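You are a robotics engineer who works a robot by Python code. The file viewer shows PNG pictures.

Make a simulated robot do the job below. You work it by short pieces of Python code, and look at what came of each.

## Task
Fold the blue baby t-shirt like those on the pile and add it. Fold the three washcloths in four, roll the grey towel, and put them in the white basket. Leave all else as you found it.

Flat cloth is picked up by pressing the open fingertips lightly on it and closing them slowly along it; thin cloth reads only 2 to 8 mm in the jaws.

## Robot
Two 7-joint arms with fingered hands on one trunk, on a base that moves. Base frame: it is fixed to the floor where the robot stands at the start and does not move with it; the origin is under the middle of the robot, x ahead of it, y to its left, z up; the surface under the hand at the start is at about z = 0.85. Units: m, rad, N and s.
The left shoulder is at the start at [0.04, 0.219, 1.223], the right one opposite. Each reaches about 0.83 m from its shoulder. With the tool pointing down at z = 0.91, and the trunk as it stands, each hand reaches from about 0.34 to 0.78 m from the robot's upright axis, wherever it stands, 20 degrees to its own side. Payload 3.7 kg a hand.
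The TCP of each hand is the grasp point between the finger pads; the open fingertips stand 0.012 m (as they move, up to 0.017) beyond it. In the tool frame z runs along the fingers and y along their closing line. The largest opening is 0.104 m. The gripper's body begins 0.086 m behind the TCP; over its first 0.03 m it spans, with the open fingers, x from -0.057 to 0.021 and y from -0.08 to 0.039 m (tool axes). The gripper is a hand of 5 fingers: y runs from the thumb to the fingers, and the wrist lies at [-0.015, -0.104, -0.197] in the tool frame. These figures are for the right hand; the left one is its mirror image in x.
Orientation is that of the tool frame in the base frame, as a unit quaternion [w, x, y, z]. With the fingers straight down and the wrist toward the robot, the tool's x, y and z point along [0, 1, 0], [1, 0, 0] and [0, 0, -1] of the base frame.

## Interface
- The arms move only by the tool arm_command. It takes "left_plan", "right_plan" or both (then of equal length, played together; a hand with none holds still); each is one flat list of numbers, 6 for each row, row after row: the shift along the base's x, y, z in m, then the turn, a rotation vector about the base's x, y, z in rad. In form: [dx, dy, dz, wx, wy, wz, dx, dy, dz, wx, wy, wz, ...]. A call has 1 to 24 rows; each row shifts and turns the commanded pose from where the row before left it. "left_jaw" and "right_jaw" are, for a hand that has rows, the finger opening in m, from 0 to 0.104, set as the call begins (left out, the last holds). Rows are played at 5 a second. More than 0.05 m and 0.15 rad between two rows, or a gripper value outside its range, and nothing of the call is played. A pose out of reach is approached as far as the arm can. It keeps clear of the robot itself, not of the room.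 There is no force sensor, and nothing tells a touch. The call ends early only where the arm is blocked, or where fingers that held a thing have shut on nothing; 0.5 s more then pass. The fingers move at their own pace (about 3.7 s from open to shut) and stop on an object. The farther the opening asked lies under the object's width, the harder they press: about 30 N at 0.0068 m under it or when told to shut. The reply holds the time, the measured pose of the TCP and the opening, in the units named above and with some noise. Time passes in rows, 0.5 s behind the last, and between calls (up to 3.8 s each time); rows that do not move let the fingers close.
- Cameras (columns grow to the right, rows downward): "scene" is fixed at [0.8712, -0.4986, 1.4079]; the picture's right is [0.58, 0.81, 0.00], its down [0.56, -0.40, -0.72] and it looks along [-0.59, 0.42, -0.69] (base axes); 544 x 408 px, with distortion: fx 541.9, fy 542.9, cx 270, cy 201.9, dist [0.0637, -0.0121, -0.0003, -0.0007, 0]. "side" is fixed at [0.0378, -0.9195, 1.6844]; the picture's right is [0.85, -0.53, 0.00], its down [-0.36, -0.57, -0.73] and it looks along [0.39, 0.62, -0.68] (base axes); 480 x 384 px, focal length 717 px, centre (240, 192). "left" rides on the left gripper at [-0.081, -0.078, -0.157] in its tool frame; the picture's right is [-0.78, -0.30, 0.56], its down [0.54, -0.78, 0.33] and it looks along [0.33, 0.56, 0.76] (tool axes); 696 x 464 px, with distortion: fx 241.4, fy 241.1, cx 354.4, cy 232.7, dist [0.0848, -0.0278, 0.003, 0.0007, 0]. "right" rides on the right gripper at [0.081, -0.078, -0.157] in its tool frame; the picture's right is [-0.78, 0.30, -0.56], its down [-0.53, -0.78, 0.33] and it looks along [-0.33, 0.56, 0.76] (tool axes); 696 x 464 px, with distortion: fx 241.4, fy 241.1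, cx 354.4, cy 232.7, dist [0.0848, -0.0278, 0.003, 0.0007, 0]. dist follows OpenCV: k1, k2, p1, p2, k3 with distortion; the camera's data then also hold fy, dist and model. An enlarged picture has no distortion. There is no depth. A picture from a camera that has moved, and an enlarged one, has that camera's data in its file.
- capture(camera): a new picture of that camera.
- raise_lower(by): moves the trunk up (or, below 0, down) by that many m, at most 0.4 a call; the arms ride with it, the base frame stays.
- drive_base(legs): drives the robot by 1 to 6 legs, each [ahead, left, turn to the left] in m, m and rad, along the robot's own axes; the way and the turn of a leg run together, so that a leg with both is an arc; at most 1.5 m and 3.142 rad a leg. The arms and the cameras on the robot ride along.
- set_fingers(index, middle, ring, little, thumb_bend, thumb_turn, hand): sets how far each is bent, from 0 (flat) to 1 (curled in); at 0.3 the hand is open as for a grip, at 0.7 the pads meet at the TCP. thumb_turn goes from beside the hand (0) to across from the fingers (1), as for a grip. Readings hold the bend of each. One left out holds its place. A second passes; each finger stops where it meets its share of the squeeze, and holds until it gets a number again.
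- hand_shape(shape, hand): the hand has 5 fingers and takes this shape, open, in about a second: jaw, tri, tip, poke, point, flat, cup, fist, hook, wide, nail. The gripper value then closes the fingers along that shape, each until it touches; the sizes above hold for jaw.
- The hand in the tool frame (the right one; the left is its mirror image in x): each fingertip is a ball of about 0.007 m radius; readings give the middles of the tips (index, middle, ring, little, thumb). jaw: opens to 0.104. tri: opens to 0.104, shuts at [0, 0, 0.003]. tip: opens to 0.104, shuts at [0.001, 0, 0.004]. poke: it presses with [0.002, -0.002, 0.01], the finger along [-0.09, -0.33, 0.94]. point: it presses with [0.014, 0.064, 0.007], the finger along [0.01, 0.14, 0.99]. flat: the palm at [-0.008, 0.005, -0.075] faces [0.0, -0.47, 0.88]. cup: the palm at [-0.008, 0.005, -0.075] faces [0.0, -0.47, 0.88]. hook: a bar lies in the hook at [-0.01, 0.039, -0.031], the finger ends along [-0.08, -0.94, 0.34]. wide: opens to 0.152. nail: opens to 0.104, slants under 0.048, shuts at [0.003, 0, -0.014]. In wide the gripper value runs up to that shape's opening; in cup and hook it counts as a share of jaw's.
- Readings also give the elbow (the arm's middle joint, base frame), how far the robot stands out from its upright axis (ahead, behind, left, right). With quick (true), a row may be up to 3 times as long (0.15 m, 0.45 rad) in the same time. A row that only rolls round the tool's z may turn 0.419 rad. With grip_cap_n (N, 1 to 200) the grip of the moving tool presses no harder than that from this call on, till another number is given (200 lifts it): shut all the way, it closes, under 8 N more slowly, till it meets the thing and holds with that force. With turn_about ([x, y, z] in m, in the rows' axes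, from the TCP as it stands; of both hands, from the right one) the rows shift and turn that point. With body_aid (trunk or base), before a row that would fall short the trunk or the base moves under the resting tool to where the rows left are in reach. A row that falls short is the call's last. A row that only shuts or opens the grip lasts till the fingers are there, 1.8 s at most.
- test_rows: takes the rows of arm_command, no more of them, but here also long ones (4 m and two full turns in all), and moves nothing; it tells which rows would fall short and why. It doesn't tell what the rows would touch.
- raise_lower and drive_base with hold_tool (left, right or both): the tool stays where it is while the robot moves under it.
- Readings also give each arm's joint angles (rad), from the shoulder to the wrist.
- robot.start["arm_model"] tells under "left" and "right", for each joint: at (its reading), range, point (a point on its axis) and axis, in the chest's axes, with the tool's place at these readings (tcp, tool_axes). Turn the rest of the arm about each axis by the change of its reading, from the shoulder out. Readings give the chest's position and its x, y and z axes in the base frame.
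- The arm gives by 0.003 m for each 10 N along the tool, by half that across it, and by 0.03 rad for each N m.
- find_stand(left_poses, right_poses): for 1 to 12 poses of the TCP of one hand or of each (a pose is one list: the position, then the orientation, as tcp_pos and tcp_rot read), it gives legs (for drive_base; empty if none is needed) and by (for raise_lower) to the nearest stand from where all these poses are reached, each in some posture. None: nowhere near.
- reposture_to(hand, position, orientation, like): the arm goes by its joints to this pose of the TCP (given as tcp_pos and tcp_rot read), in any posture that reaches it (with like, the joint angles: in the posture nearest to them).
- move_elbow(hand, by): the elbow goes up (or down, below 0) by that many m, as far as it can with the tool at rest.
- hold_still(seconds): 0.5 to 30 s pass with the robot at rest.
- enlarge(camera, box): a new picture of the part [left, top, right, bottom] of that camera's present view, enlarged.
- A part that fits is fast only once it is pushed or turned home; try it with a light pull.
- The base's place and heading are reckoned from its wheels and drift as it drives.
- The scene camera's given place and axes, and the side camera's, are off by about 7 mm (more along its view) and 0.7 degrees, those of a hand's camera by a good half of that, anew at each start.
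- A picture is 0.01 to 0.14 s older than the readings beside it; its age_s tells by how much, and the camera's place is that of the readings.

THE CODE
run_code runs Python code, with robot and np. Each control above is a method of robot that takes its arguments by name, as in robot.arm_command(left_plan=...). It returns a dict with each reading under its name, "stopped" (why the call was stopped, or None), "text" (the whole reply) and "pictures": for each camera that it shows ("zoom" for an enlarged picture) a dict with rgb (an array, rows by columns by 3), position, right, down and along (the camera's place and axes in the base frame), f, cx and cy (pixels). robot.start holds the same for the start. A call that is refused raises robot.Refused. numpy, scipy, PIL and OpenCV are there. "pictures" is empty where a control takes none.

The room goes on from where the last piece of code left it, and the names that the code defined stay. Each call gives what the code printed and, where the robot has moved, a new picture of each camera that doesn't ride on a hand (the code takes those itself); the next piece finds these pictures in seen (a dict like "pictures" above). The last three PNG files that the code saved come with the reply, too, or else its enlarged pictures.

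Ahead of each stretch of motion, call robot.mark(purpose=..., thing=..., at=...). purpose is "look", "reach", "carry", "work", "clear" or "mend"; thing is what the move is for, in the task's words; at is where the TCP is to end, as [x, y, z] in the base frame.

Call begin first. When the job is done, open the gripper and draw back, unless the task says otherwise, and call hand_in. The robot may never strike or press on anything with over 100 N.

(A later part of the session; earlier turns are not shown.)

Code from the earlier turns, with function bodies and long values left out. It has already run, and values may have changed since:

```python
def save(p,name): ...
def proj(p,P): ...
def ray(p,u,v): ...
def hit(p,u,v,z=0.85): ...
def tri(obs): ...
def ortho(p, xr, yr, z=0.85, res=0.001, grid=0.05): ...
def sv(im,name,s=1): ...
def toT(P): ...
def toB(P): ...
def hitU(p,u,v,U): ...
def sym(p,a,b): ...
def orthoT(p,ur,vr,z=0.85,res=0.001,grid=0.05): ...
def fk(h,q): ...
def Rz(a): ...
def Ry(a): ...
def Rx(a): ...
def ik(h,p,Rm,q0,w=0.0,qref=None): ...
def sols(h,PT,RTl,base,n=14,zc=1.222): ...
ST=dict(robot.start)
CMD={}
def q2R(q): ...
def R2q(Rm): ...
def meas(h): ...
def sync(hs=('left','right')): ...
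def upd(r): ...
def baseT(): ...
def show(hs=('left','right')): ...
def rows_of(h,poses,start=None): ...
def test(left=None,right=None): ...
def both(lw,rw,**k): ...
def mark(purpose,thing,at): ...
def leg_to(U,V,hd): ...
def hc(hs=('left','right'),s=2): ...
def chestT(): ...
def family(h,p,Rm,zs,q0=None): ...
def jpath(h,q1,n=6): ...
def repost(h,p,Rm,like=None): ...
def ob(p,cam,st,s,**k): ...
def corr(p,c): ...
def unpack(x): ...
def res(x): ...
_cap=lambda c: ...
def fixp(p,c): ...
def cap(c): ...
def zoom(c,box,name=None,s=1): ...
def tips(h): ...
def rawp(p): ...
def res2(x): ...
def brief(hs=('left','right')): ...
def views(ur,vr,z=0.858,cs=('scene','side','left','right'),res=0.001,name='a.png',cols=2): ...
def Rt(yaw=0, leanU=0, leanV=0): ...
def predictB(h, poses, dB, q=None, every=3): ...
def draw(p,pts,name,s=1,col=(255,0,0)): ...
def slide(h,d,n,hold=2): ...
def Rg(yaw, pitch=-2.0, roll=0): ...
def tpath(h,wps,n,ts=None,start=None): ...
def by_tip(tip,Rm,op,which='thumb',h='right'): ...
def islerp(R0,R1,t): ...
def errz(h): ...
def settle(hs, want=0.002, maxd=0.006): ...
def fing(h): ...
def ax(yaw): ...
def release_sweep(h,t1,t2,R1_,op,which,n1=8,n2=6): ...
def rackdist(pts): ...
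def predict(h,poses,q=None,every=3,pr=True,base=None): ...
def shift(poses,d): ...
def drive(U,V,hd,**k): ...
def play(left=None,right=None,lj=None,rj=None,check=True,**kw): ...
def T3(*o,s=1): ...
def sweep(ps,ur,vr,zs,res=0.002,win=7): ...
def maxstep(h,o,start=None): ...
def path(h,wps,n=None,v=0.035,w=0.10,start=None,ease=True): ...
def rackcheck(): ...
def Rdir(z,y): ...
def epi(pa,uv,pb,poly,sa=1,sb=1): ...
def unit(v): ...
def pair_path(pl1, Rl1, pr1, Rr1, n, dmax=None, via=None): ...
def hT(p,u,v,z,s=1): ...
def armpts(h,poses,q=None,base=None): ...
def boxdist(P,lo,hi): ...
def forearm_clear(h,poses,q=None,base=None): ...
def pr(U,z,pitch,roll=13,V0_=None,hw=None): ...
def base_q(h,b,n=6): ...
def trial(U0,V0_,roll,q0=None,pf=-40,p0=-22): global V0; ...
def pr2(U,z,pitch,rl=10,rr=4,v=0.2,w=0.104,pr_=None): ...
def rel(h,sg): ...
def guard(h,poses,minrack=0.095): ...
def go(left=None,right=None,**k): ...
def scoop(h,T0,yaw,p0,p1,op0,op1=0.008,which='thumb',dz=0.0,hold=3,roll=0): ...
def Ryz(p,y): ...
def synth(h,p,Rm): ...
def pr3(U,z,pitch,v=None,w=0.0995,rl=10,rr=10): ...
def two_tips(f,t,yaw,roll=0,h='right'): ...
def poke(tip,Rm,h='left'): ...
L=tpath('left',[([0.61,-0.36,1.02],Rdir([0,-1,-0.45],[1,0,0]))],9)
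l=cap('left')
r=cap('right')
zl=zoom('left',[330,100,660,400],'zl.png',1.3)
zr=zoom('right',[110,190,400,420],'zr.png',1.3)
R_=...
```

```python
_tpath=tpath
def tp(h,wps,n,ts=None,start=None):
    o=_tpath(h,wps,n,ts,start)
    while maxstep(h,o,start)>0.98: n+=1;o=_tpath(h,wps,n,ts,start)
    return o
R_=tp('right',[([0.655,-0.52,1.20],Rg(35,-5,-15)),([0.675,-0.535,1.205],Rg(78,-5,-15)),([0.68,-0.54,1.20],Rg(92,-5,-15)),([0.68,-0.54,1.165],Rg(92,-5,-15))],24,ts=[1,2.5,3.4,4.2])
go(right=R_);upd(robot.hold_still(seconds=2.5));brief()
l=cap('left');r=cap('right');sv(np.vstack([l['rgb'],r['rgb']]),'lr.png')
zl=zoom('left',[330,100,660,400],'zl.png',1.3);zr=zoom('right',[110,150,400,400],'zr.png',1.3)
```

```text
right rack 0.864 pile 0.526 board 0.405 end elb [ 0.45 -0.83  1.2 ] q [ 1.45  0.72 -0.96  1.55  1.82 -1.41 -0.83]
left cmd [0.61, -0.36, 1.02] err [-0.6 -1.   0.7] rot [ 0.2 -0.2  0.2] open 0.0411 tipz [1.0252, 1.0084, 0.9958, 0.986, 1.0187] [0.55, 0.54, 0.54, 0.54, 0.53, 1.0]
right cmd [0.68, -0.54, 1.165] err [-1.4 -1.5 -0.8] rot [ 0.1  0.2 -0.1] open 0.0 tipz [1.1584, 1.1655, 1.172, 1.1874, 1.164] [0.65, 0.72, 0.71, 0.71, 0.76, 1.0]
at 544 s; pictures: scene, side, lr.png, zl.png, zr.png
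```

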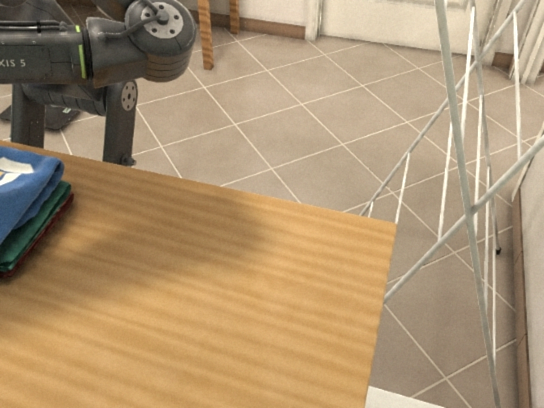

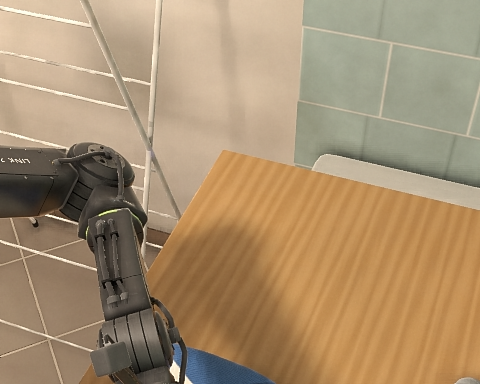

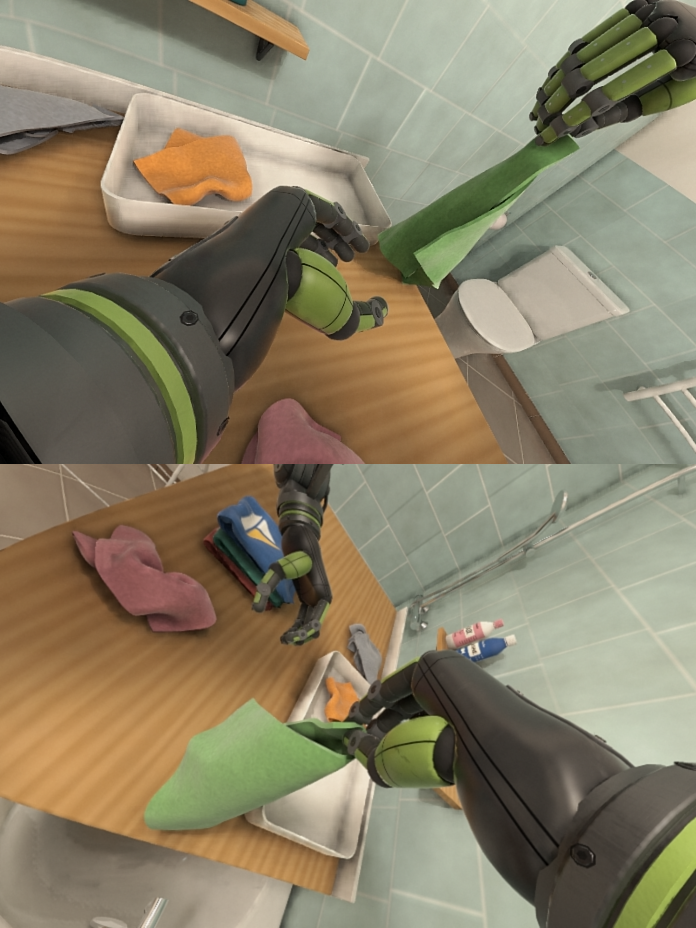

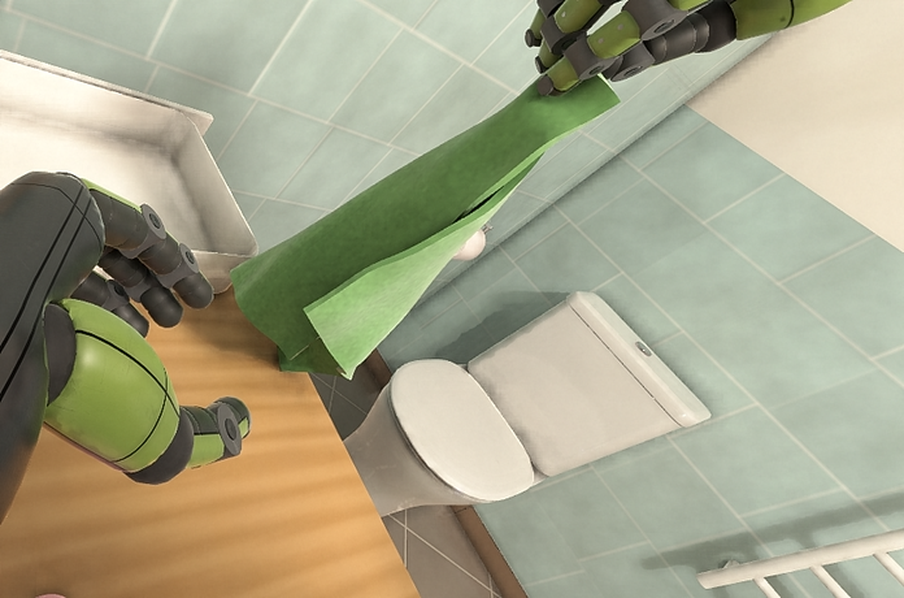

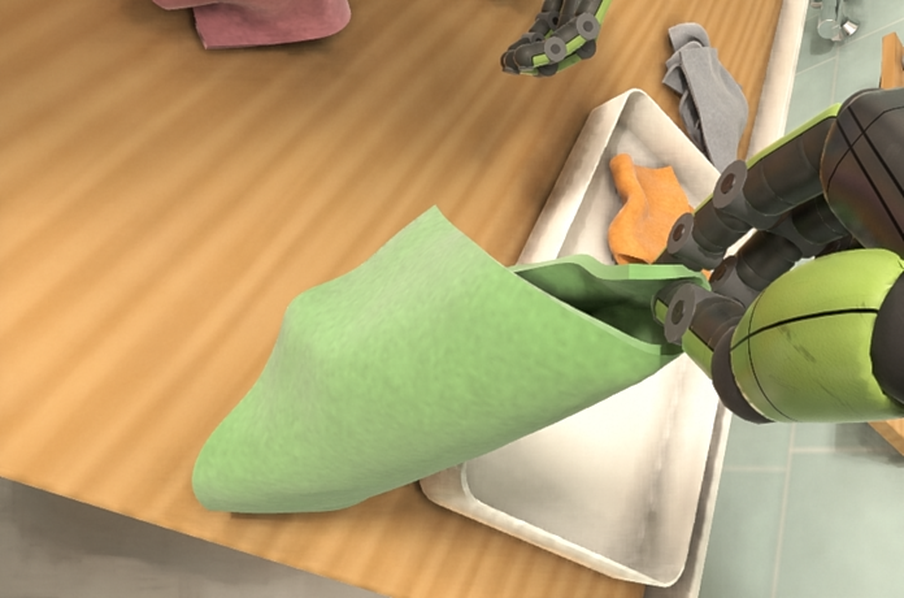

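```python
C=T3((zl,305/1.3,308/1.3),(zr,436/1.3,206/1.3))
for uv in [(370,268),(440,230)]: e1=epi(zl,uv,zr,[(436,206),(510,268),(600,325),(660,350)],1.3,1.3)
for uv in [(325,342),(348,375)]: e2=epi(zl,uv,zr,[(436,206),(390,240),(350,272),(295,297),(275,345),(250,395),(195,460)],1.3,1.3)
z1=zoom('right',[235,110,345,190]);draw(z1,list(tips('left')),'z1.png')
z2=zoom('left',[510,70,630,170]);draw(z2,list(tips('right')),'z2.png')
```

```text
[ 0.645 -0.47   0.996] [0.0072, 0.0072]
[ 0.656 -0.496  1.034] 0.0002
[ 0.656 -0.517  1.072] 0.0
[ 0.635 -0.487  0.987] 0.0
[ 0.624 -0.526  0.962] 0.0001
at 544 s; pictures: z1.png, z2.png
```

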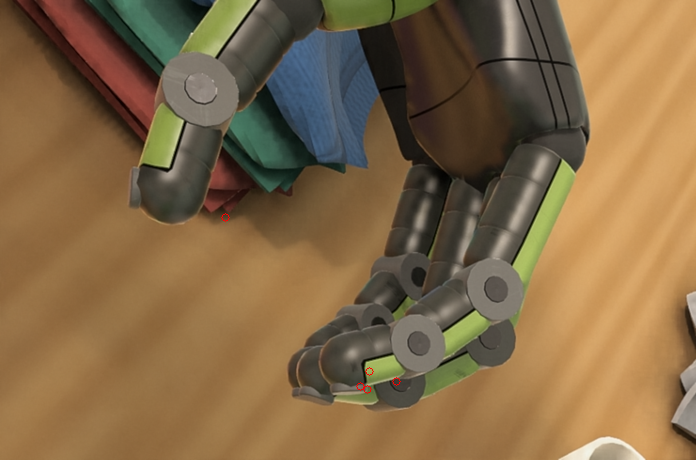

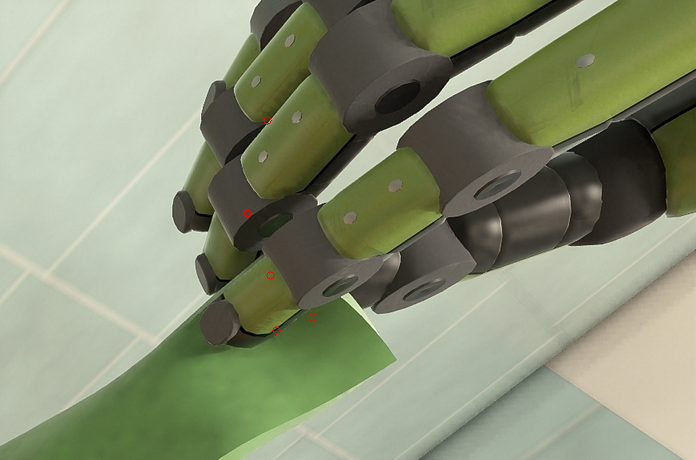

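```python
def shift_to(pic,uv,X,s=1):
    d=ray(pic,uv[0]/s,uv[1]/s);v=toB(X)-pic['position'];return v-d*(v@d)
def shifted(p,sh): q=dict(p);q['position']=np.array(p['position'])+sh;return q
s1=shift_to(z1,(172,192),tips('left')[4]);s2=shift_to(z1,(347,360),tips('left')[0]);s3=-shift_to(z2,(240,318),tips('right')[0])
print(toT(s1).round(4),toT(s2).round(4),toT(s3).round(4))
sh=(s1+s2)/2;zq=shifted(zr,sh)
C=T3((zl,305/1.3,308/1.3),(zq,436/1.3,206/1.3))
for uv in [(370,268),(440,230)]: e1=epi(zl,uv,zq,[(436,206),(510,268),(600,325),(660,350)],1.3,1.3)
for uv in [(325,342),(348,375)]: e2=epi(zl,uv,zq,[(436,206),(390,240),(350,272),(295,297),(275,345),(250,395),(195,460)],1.3,1.3)
```

```text
[0.012 0.003 0.004] [0.012 0.002 0.005] [ 0.006  0.003 -0.002]
[ 0.651 -0.469  0.998] [0.0006, 0.0006]
[ 0.654 -0.491  1.036] 0.0001
[ 0.653 -0.512  1.073] 0.0001
[ 0.643 -0.505  0.974] 0.0001
[ 0.649 -0.599  0.912] 0.0
at 544 s; pictures: none, as the robot has not moved
```

```python
RL4=Rdir([-0.08,-0.92,-0.38],[1,-0.08,0])
G=np.array([0.645,-0.497,1.0045])
L=tp('left',[(G-0.055*RL4[:,2],RL4),(G,RL4)],12,ts=[1.4,2.4])
mark('reach','green washcloth',G)
go(left=L,lj=0.034);brief()
zl=zoom('left',[290,170,520,350],'zl.png',1.3);zr=zoom('right',[150,150,400,360],'zr.png',1.3)
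```

```text
left rack 0.396 pile 0.089 board 0.152 end elb [ 0.39 -0.07  1.01] q [ 0.68  0.46 -0.96  1.83  0.76 -0.57  1.4 ]
left cmd [0.645, -0.497, 1.0045] err [-1.2  0.2  1.3] rot [ 0.3 -0.1  0.3] open 0.0345 tipz [1.0095, 0.9946, 0.9811, 0.9705, 1.0052] [0.57, 0.57, 0.57, 0.56, 0.57, 1.0]
right cmd [0.68, -0.54, 1.165] err [-1.5 -2.2 -0.7] rot [ 0.1  0.2 -0.1] open 0.0 tipz [1.1585, 1.1656, 1.1721, 1.1875, 1.1641] [0.65, 0.72, 0.71, 0.71, 0.76, 1.0]
at 547 s; pictures: scene, side, zl.png, zr.png
```

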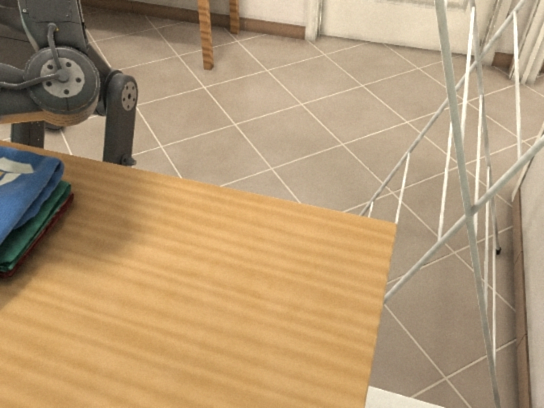

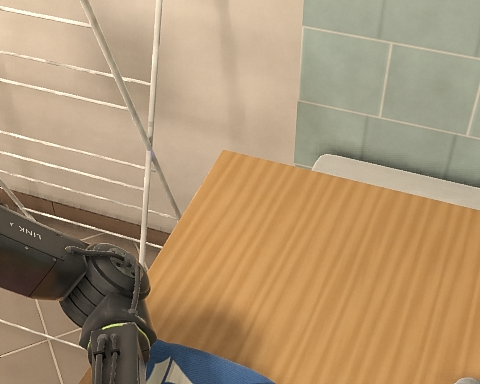

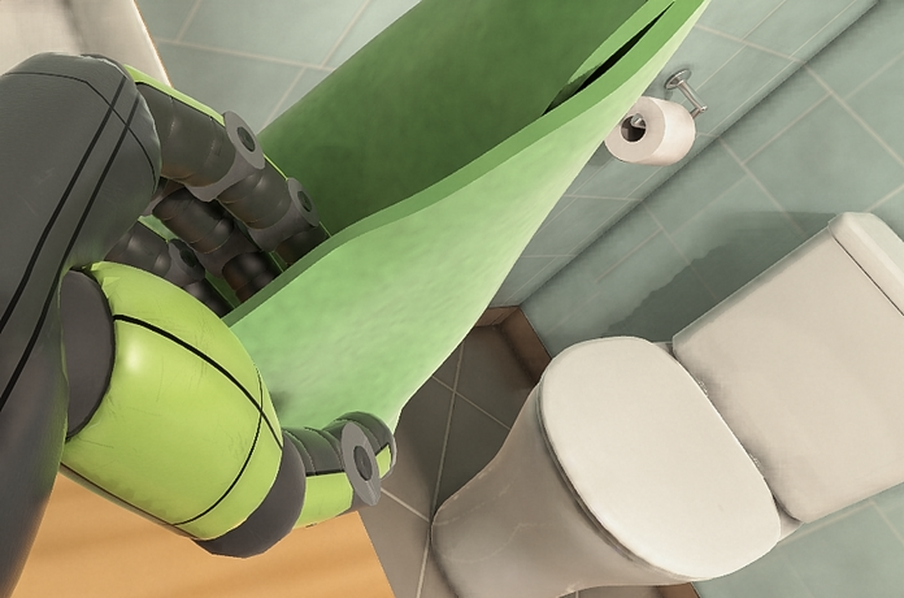

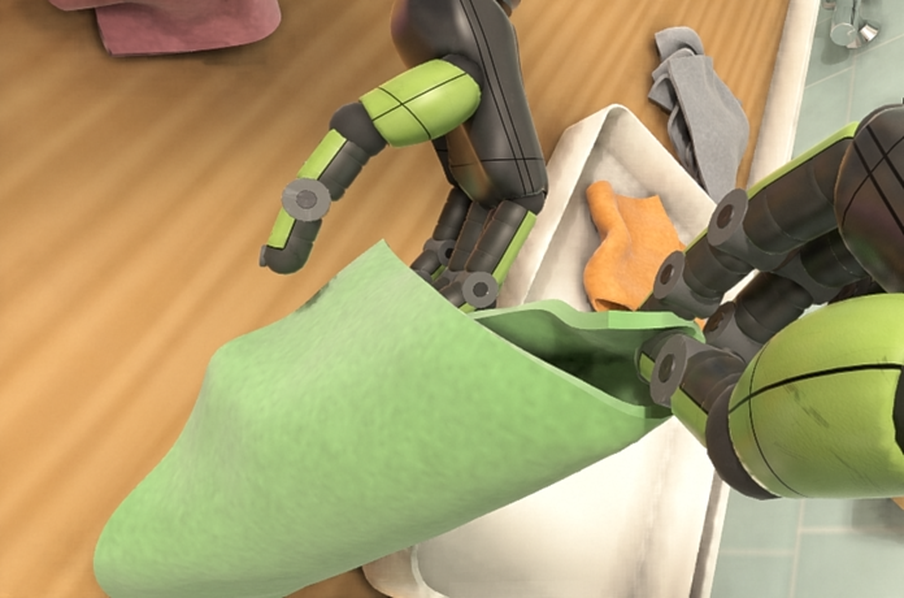

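```python
mark('work','green washcloth',[0.63,-0.44,1.185])
play(left=slide('left',[0.004,0,0],4,3),lj=0);brief()
RLh=Rdir([0.08,-0.45,-0.89],[1,0,0])
B=pair_path([0.635,-0.455,1.12],Rdir([0.03,-0.62,-0.78],[1,0,0]),[0.665,-0.62,1.08],Rg(70,-10,0),14,dmax=0.01)
go(**B)
L=[CMD['left']]*3+tp('left',[([0.63,-0.44,1.18],RLh)],15)
R_=[CMD['right']]*3+tp('right',[([0.665,-0.655,1.11],Rg(55,-10,12)),([0.665,-0.68,1.08],Rg(15,-5,45))],15)
go(left=L,right=R_,rj=0.04);upd(robot.hold_still(seconds=2));brief()
l=cap('left');r=cap('right');sv(np.vstack([l['rgb'],r['rgb']]),'lr.png')
```

```text
left cmd [0.649, -0.497, 1.0045] err [-0.9 -0.1  0.9] rot [ 0.1 -0.1  0.4] open 0.0 tipz [1.0103, 0.9933, 0.9792, 0.9702, 1.002] [0.67, 0.7, 0.72, 0.71, 0.7, 1.0]
right cmd [0.68, -0.54, 1.165] err [-1.5 -2.2 -0.7] rot [ 0.1  0.2 -0.1] open 0.0 tipz [1.1585, 1.1656, 1.1721, 1.1875, 1.1641] [0.65, 0.72, 0.71, 0.71, 0.76, 1.0]
left rack 0.504 pile 0.092 board 0.156 end elb [ 0.48 -0.07  1.11] q [ 1.16  0.44 -0.96  2.06  0.79 -1.41  1.57]
right rack 0.928 pile 0.628 board 0.407 end elb [ 0.39 -0.89  1.17] q [ 1.21  0.98 -0.95  1.64  1.88 -1.23 -0.66]
left rack 0.512 pile 0.186 board 0.261 end elb [ 0.5  -0.1   1.18] q [ 1.39  0.36 -0.95  2.01  0.91 -1.67  1.53]
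right rack 0.929 pile 0.644 board 0.407 end elb [ 0.31 -0.93  1.17] q [ 1.01  1.25 -0.94  1.63  2.14 -0.9   0.07]
left cmd [0.63, -0.44, 1.18] err [-1.1 -0.5  1.3] rot [-0.  -0.1 -0.2] open 0.0 tipz [1.18, 1.1708, 1.1681, 1.1726, 1.1773] [0.67, 0.7, 0.72, 0.71, 0.7, 1.0]
right cmd [0.665, -0.68, 1.08] err [-1.2 -3.1 -0.7] rot [0.2 0.  0.2] open 0.0405 tipz [1.083, 1.0715, 1.0628, 1.0598, 1.0753] [0.55, 0.54, 0.55, 0.54, 0.54, 1.0]
at 562 s; pictures: scene, side, lr.png
```

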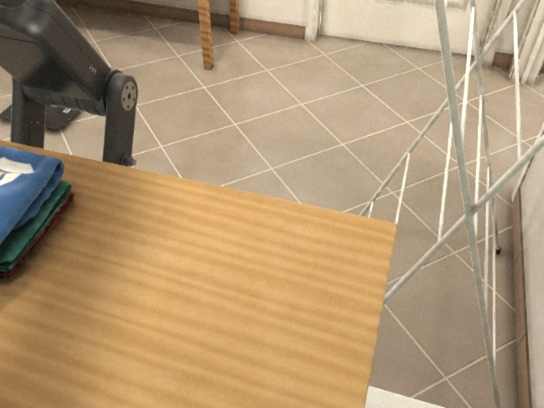

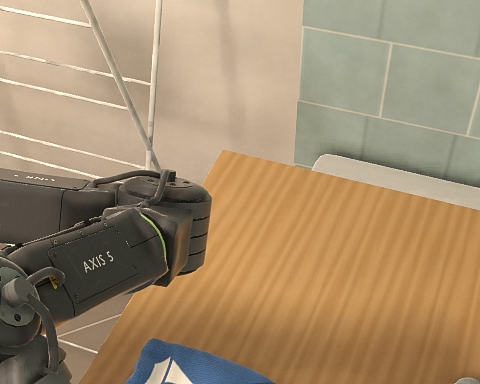

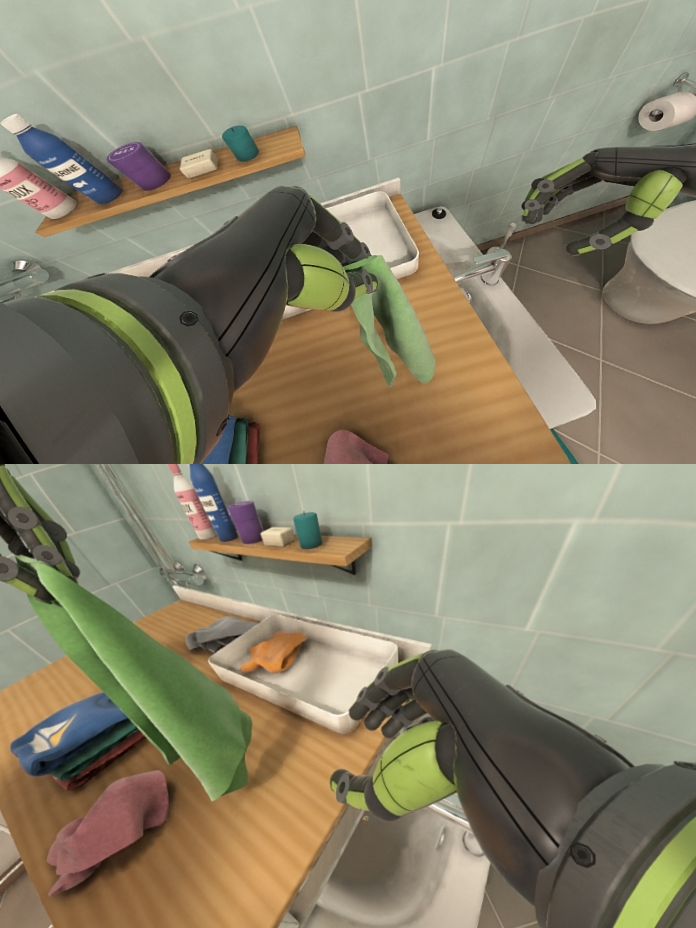

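```python
zl=zoom('left',[320,230,500,400],'zl.png',1.3);zr=zoom('right',[10,80,300,350],'zr.png',1.5)
```

```text
at 562 s; pictures: zl.png, zr.png
```

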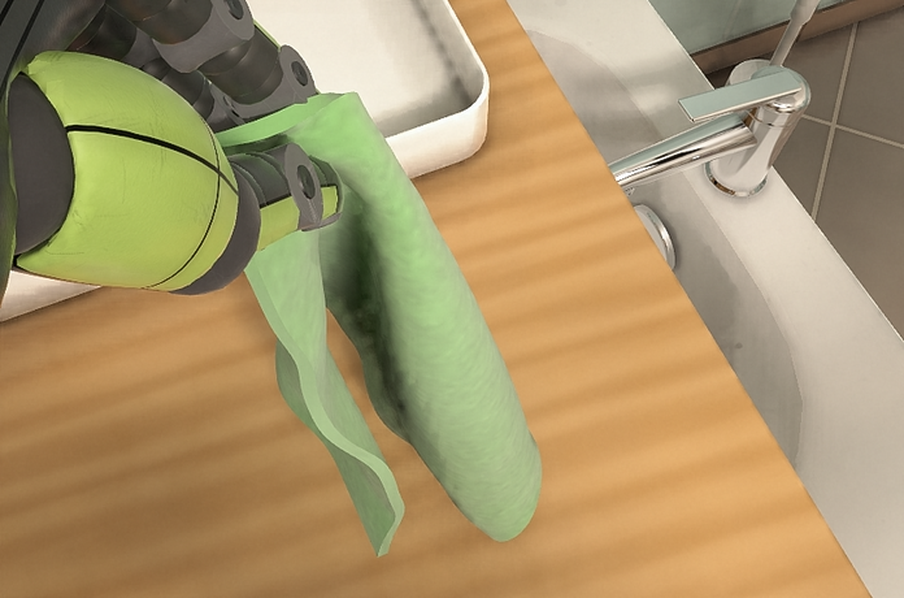

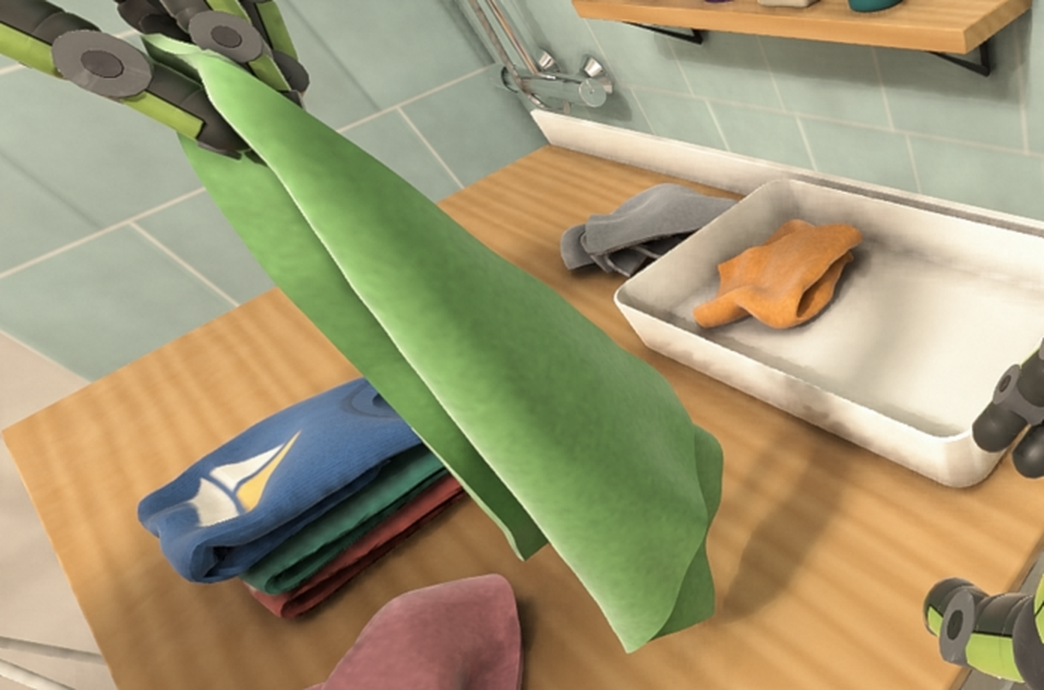

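```python
RL5=Rz(-78)@RLh
L=tp('left',[([0.655,-0.44,1.19],Rz(-50)@RLh),([0.665,-0.44,1.185],RL5),([0.665,-0.44,1.155],RL5)],20,ts=[2,3.3,4.2])
R_=tp('right',[([0.645,-0.63,1.03],Rdir([0.05,0.92,-0.38],[1,0,0]))],20)
go(left=L,right=R_);upd(robot.hold_still(seconds=2.5));brief()
l=cap('left');r=cap('right');sv(np.vstack([l['rgb'],r['rgb']]),'lr.png')
zl=zoom('left',[300,180,560,420],'zl.png',1.3);zr=zoom('right',[60,100,380,380],'zr.png',1.3)
```

```text
left rack 0.510 pile 0.242 board 0.317 end elb [ 0.52 -0.16  1.18] q [ 1.4   0.14 -0.77  1.01  1.72 -1.67 -0.31]
right rack 0.929 pile 0.634 board 0.302 end elb [ 0.27 -0.94  1.15] q [ 0.63  1.31 -0.92  1.86  2.51 -0.33  0.01]
left cmd [0.665, -0.44, 1.155] err [-0.7 -0.4  1.2] rot [ 0.  -0.4  0.1] open 0.0 tipz [1.155, 1.1466, 1.1431, 1.1478, 1.1549] [0.66, 0.71, 0.72, 0.71, 0.7, 1.0]
right cmd [0.645, -0.63, 1.03] err [-0.2 -1.4 -0.1] rot [ 0.1  0.4 -0.2] open 0.0405 tipz [1.0342, 1.0186, 1.0053, 0.9951, 1.029] [0.55, 0.54, 0.55, 0.54, 0.54, 1.0]
at 570 s; pictures: scene, side, lr.png, zl.png, zr.png
```

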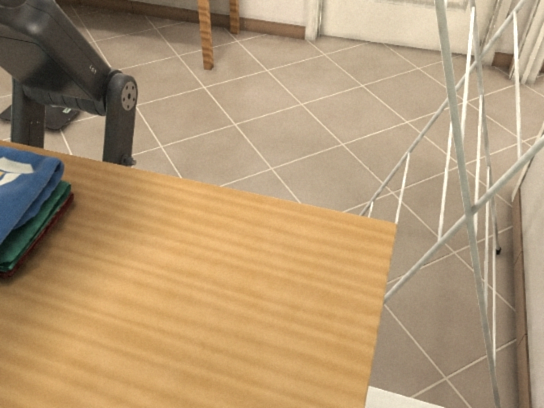

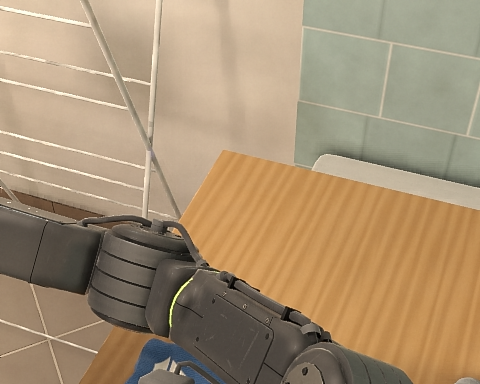

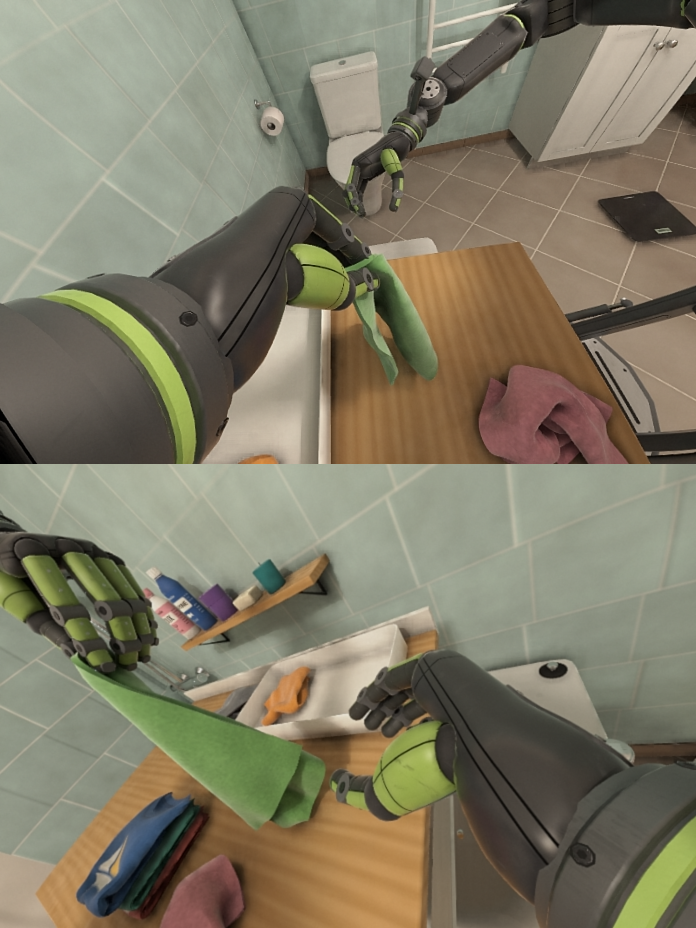

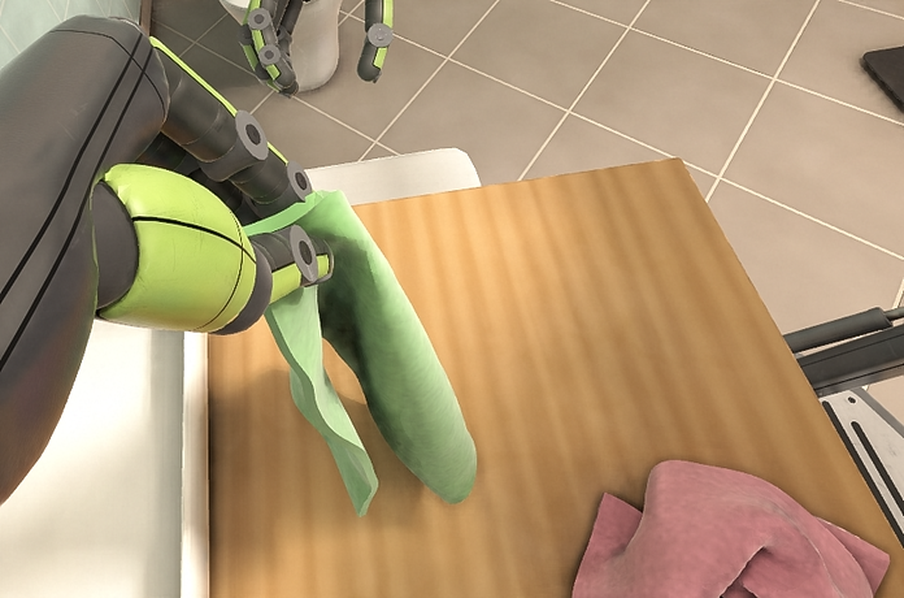

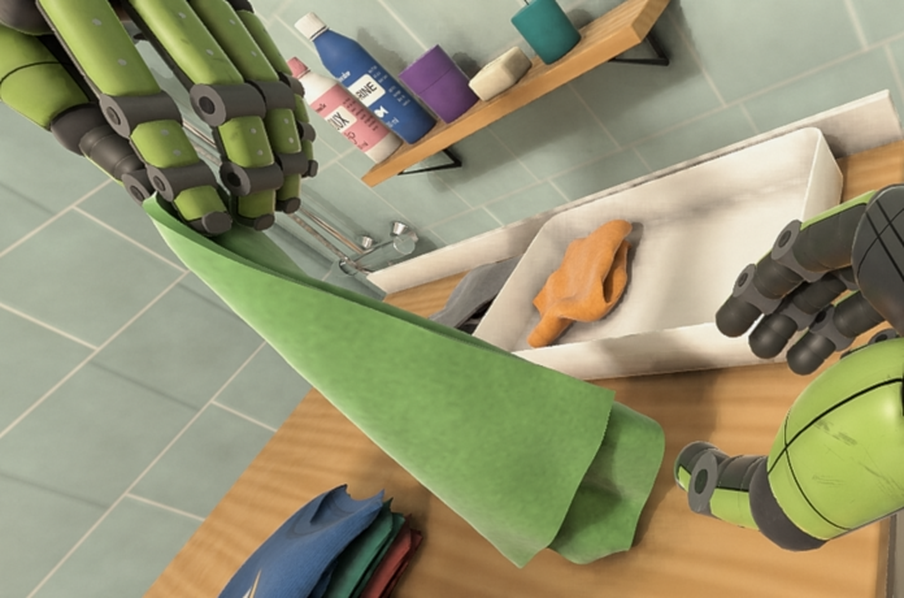

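```python
l=cap('left'); r=cap('right')
sv(l['rgb'],'l.png',1.5); sv(r['rgb'],'r.png',1.5)
brief()
```

```text
left cmd [0.665, -0.44, 1.155] err [-0.7 -0.4  1.2] rot [ 0.  -0.4  0.1] open 0.0 tipz [1.155, 1.1466, 1.1431, 1.1478, 1.1549] [0.66, 0.71, 0.72, 0.71, 0.7, 1.0]
right cmd [0.645, -0.63, 1.03] err [-0.2 -1.4 -0.1] rot [ 0.1  0.4 -0.2] open 0.0405 tipz [1.0342, 1.0186, 1.0053, 0.9951, 1.029] [0.55, 0.54, 0.55, 0.54, 0.54, 1.0]
at 570 s; pictures: l.png, r.png
```

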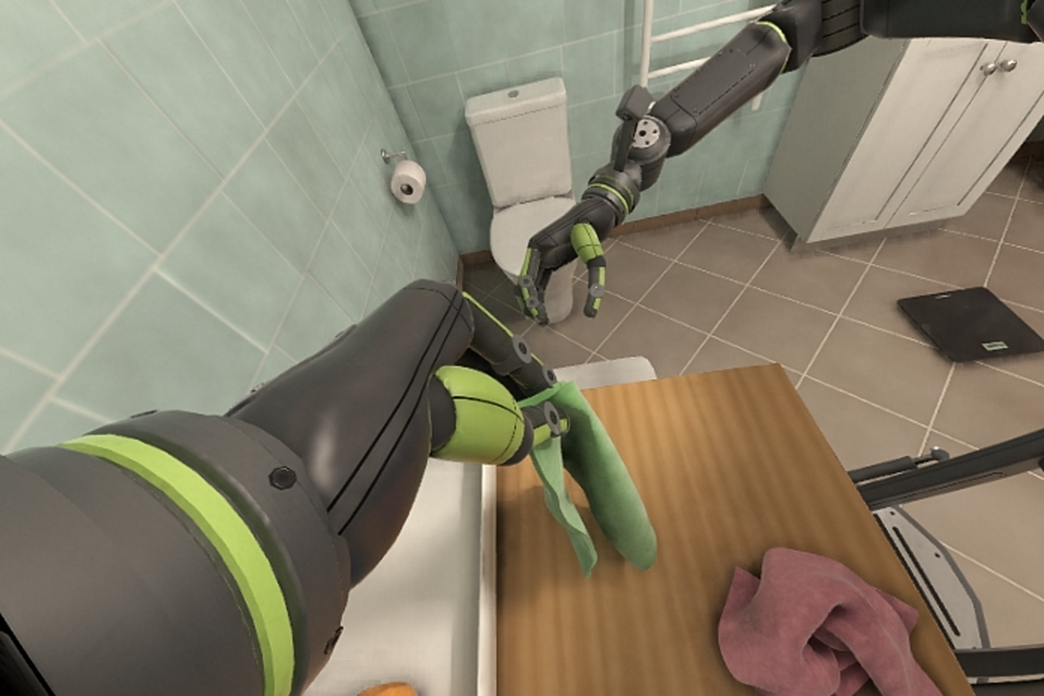

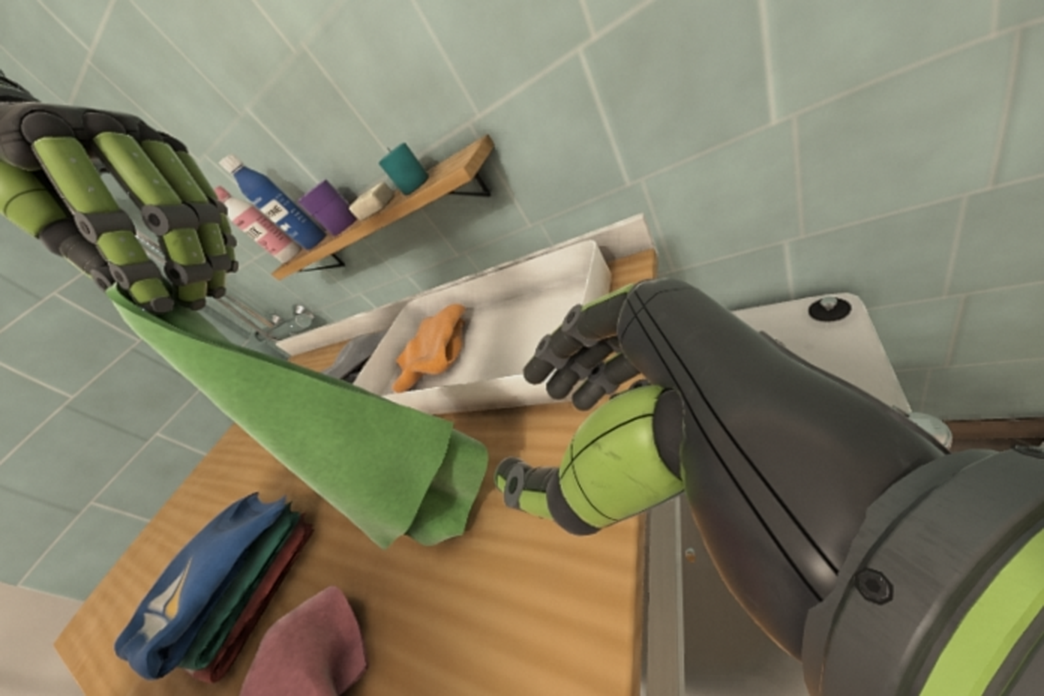

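```python
zl=zoom('left',[310,230,470,400],'zl.png',1.3); zr=zoom('right',[60,170,360,400],'zr.png',1.3)
print(zl['rgb'].shape,zr['rgb'].shape)
print(toT(r['position']),toT(l['position']))
d=ray(r,452/1.5,422/1.5)
for s in np.arange(0.22,0.42,0.01):
    X=toT(r['position']+d*s); print(round(s,2),X.round(3),np.linalg.norm(X-CMD['left'][0]).round(3),(proj(zl,toB(X))*1.3).round())
```

```text
(460, 696, 3) (460, 696, 3)
[ 0.559 -0.744  1.169] [ 0.645 -0.344  1.335]
0.22 [ 0.639 -0.583  1.042] 0.184 [432. -25.]
0.23 [ 0.643 -0.575  1.036] 0.182 [426.  -2.]
0.24 [ 0.646 -0.568  1.03 ] 0.18 [421.  21.]
0.25 [ 0.65  -0.561  1.025] 0.178 [416.  44.]
0.26 [ 0.654 -0.554  1.019] 0.178 [411.  67.]
0.27 [ 0.657 -0.546  1.013] 0.177 [406.  90.]
0.28 [ 0.661 -0.539  1.007] 0.178 [401. 112.]
0.29 [ 0.664 -0.532  1.001] 0.179 [396. 135.]
0.3 [ 0.668 -0.524  0.996] 0.18 [391. 157.]
0.31 [ 0.672 -0.517  0.99 ] 0.182 [386. 180.]
0.32 [ 0.675 -0.51   0.984] 0.185 [381. 202.]
0.33 [ 0.679 -0.502  0.978] 0.188 [376. 225.]
0.34 [ 0.682 -0.495  0.973] 0.191 [371. 247.]
0.35 [ 0.686 -0.488  0.967] 0.195 [366. 269.]
0.36 [ 0.69  -0.48   0.961] 0.2 [361. 292.]
0.37 [ 0.693 -0.473  0.955] 0.204 [356. 314.]
0.38 [ 0.697 -0.466  0.95 ] 0.209 [351. 336.]
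0.39 [ 0.701 -0.458  0.944] 0.215 [346. 358.]
0.4 [ 0.704 -0.451  0.938] 0.221 [341. 380.]
0.41 [ 0.708 -0.444  0.932] 0.227 [336. 402.]
at 570 s; pictures: zl.png, zr.png
```

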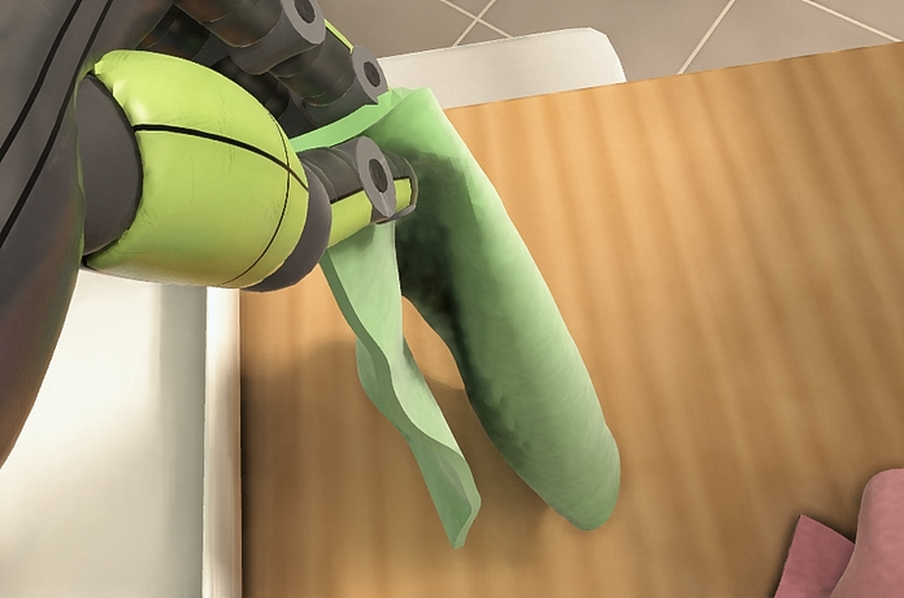

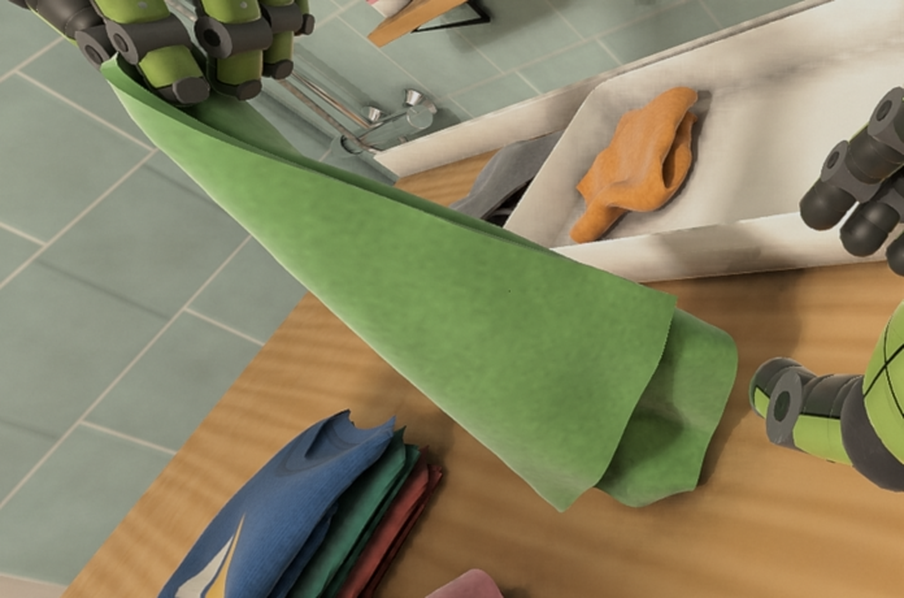

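```python
print('bulge bottom'); T3((zl,597,530),(zr,565,510),s=1.3)
print('2nd bulge'); epi(zl,(358,362),zr,[(680,308),(735,340),(735,380),(700,470),(695,488),(640,505),(598,488)],1.3,1.3)
for uv in [(735,345),(695,488),(640,505)]:
    print(uv, hT(zr,*uv,0.862,1.3), (proj(zl,toB(hT(zr,*uv,0.862,1.3)))*1.3).round())
for uv in [(458,548)]:
    for z in (0.90,0.92,0.94,0.96): 
        X=hT(zl,*uv,z,1.3);print(z,X,np.linalg.norm(X-CMD['left'][0]).round(3),(proj(zr,toB(X))*1.3).round())
print(tips('left').round(3)); print(ST['left_joints'] if 'left_joints' in ST else [k for k in ST])
for yw in (0,15,30,45):
    Rm=Rz(yw)@Rdir([0.05,0.92,-0.38],[1,0,0])
    print(yw); 
    try: guard('right',path('right',[([0.68,-0.47,0.972],Rm)]))
    except Exception as e: print(e)
print(robot.start['arm_model']['right'].keys() if isinstance(robot.start['arm_model']['right'],dict) else '')
for h in ('left','right'):
    m=robot.start['arm_model'][h]
    print(h,[np.round(j['range'],2).tolist() for j in m['joints']] if 'joints' in m else m)
```

```text
bulge bottom
[ 0.597 -0.391  0.897] [0.009, 0.009]
2nd bulge
[ 0.697 -0.459  0.935] 0.0
(735, 345) [ 0.711 -0.437  0.862] [355. 453.]
(695, 488) [ 0.62  -0.447  0.862] [537. 412.]
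(640, 505) [ 0.605 -0.408  0.862] [587. 499.]
0.9 [ 0.665 -0.389  0.9  ] 0.26 [621. 382.]
0.92 [ 0.664 -0.387  0.92 ] 0.241 [597. 370.]
0.94 [ 0.663 -0.385  0.94 ] 0.222 [571. 356.]
0.96 [ 0.662 -0.383  0.96 ] 0.203 [544. 342.]
[[ 0.657 -0.449  1.155]
 [ 0.672 -0.441  1.147]
 [ 0.688 -0.434  1.143]
 [ 0.707 -0.433  1.148]
 [ 0.66  -0.436  1.155]]
['stopped', 'text', 't', 'left_tcp_pos', 'left_tcp_rot', 'left_opening', 'left_shape', 'left_bend', 'left_fingertips', 'left_joint angles', 'left_elbow', 'right_tcp_pos', 'right_tcp_rot', 'right_opening', 'right_shape', 'right_bend', 'right_fingertips', 'right_joint angles', 'right_elbow', 'trunk travel left (down, up)', 'robot x, y, heading', 'stands out', 'chest position', 'chest axes', 'pictures', 'arm_model', "right joints allow a turn about the tool's z of", "left joints allow a turn about the tool's z of", 'left hand out of reach, approached as far as the arm can']
0
right rack 0.930 pile 0.465 board 0.180 end elb [ 0.4  -0.87  1.14] q [ 1.2   0.9  -1.73  1.8   2.36  0.16  0.23]
15
right rack 0.930 pile 0.487 board 0.186 end elb [ 0.39 -0.85  1.08] q [ 0.87  0.81 -1.17  1.58  2.23 -0.41  0.1 ]
30
right rack 0.930 pile 0.499 board 0.188 end elb [ 0.41 -0.82  1.07] q [ 0.9   0.67 -1.08  1.3   2.33 -0.83 -0.12]
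45
right rack 0.930 pile 0.502 board 0.187 end elb [ 0.45 -0.77  1.08] q [ 1.01  0.5  -1.08  0.95  2.36 -1.23 -0.29]
dict_keys(['at', 'range', 'point', 'axis', 'slides', 'tcp', 'tool_axes'])
left {'at': [0.73897, 0.14975, -0.93201, 2.05286, 0.18204, -1.98444, 1.01386], 'range': [[-1.15192, 2.96706], [-0.40143, 2.56563], [-2.56563, 2.56563], [0.03491, 2.51327], [-2.86234, 2.86234], [-2.00713, 2.00713], [-3.00197, 3.00197]], 'point': [[0.0386, 0.1531, 0.0003], [0.0386, 0.2217, 0.0002], [0.1021, 0.2357, -0.0693], [0.2606, 0.2526, -0.2252], [0.2915, 0.1756, -0.1774], [0.3219, 0.0221, -0.0543], [0.3549, 0.022, -0.0983]], 'axis': [[0.0, -1.0, 0.0021], [0.7385, 0.0014, 0.6743], [-0.6668, -0.1477, 0.7305], [-0.5329, -0.5908, -0.6058], [-0.1526, 0.7713, -0.6179], [-0.6747, -0.5381, -0.5051], [-0.5999, 0.0012, 0.8001]], 'slides': [False, False, False, False, False, False, False], 'tcp': [0.426, 0.0064, -0.2517], 'tool_axes': [[-0.0083, 0.9999, -0.0078], [1.0, 0.0083, -0.0024], [-0.0024, -0.0078, -1.0]]}
right {'at': [0.56112, 2.08357, -0.95958, 2.1937, 1.46293, -0.44785, 0.44436], 'range': [[-1.15192, 2.96706], [-0.40143, 2.56563], [-2.56563, 2.56563], [0.03491, 2.51327], [-2.86234, 2.86234], [-2.00713, 2.00713], [-3.00197, 3.00197]], 'point': [[0.0386, -0.1481, 0.0009], [0.0386, -0.2166, 0.0011], [0.0138, -0.2995, 0.0408], [-0.027, -0.5008, 0.1274], [0.0591, -0.5027, 0.0853], [0.2295, -0.4667, -0.0112], [0.2626, -0.4668, -0.0551]], 'axis': [[0.0, -1.0, 0.0021], [-0.8461, -0.0011, -0.533], [-0.2615, -0.8705, 0.4169], [0.4264, 0.2833, 0.859], [0.8559, 0.181, -0.4845], [0.3369, -0.9058, 0.2569], [0.6016, -0.0028, -0.7988]], 'slides': [False, False, False, False, False, False, False], 'tcp': [0.334, -0.452, -0.2084], 'tool_axes': [[0.0071, 1.0, 0.0019], [1.0, -0.0071, -0.0003], [-0.0003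, 0.0019, -1.0]]}
at 570 s; pictures: none, as the robot has not moved
```

```python
r_prev=zr
RL6=Rz(-22)@RL5
Rm=Rz(30)@Rdir([0.05,0.92,-0.38],[1,0,0])
P=both([([0.648,-0.44,1.16],RL6)],[([0.69,-0.575,1.005],Rm)],n=8)
test(**P)
mark('reach','green washcloth',[0.67,-0.48,0.975])
go(**P); brief()
l=cap('left'); r=cap('right')
zl=zoom('left',[310,220,490,400],'zl.png',1.3); zr=zoom('right',[80,150,380,400],'zr.png',1.3); sv(r['rgb'],'r.png',1.5)
```

```text
left rack 0.517 pile 0.258 board 0.333 end elb [ 0.52 -0.22  1.22] q [ 1.52 -0.02 -0.8   0.66  1.8  -1.92 -0.7 ]
right rack 0.930 pile 0.609 board 0.268 end elb [ 0.4  -0.85  1.09] q [ 0.93  0.81 -0.98  1.19  2.41 -1.09 -0.19]
left cmd [0.648, -0.44, 1.16] err [-0.4  0.2  0.7] rot [-0.1  0.   0.1] open 0.0 tipz [1.1595, 1.151, 1.1475, 1.1521, 1.1595] [0.66, 0.71, 0.72, 0.71, 0.7, 1.0]
right cmd [0.69, -0.575, 1.005] err [-0.1 -1.7 -0.2] rot [-0.   0.2 -0.2] open 0.0405 tipz [1.0092, 0.9936, 0.9803, 0.9701, 1.0038] [0.55, 0.54, 0.55, 0.54, 0.54, 1.0]
at 573 s; pictures: scene, side, zl.png, zr.png, r.png
```

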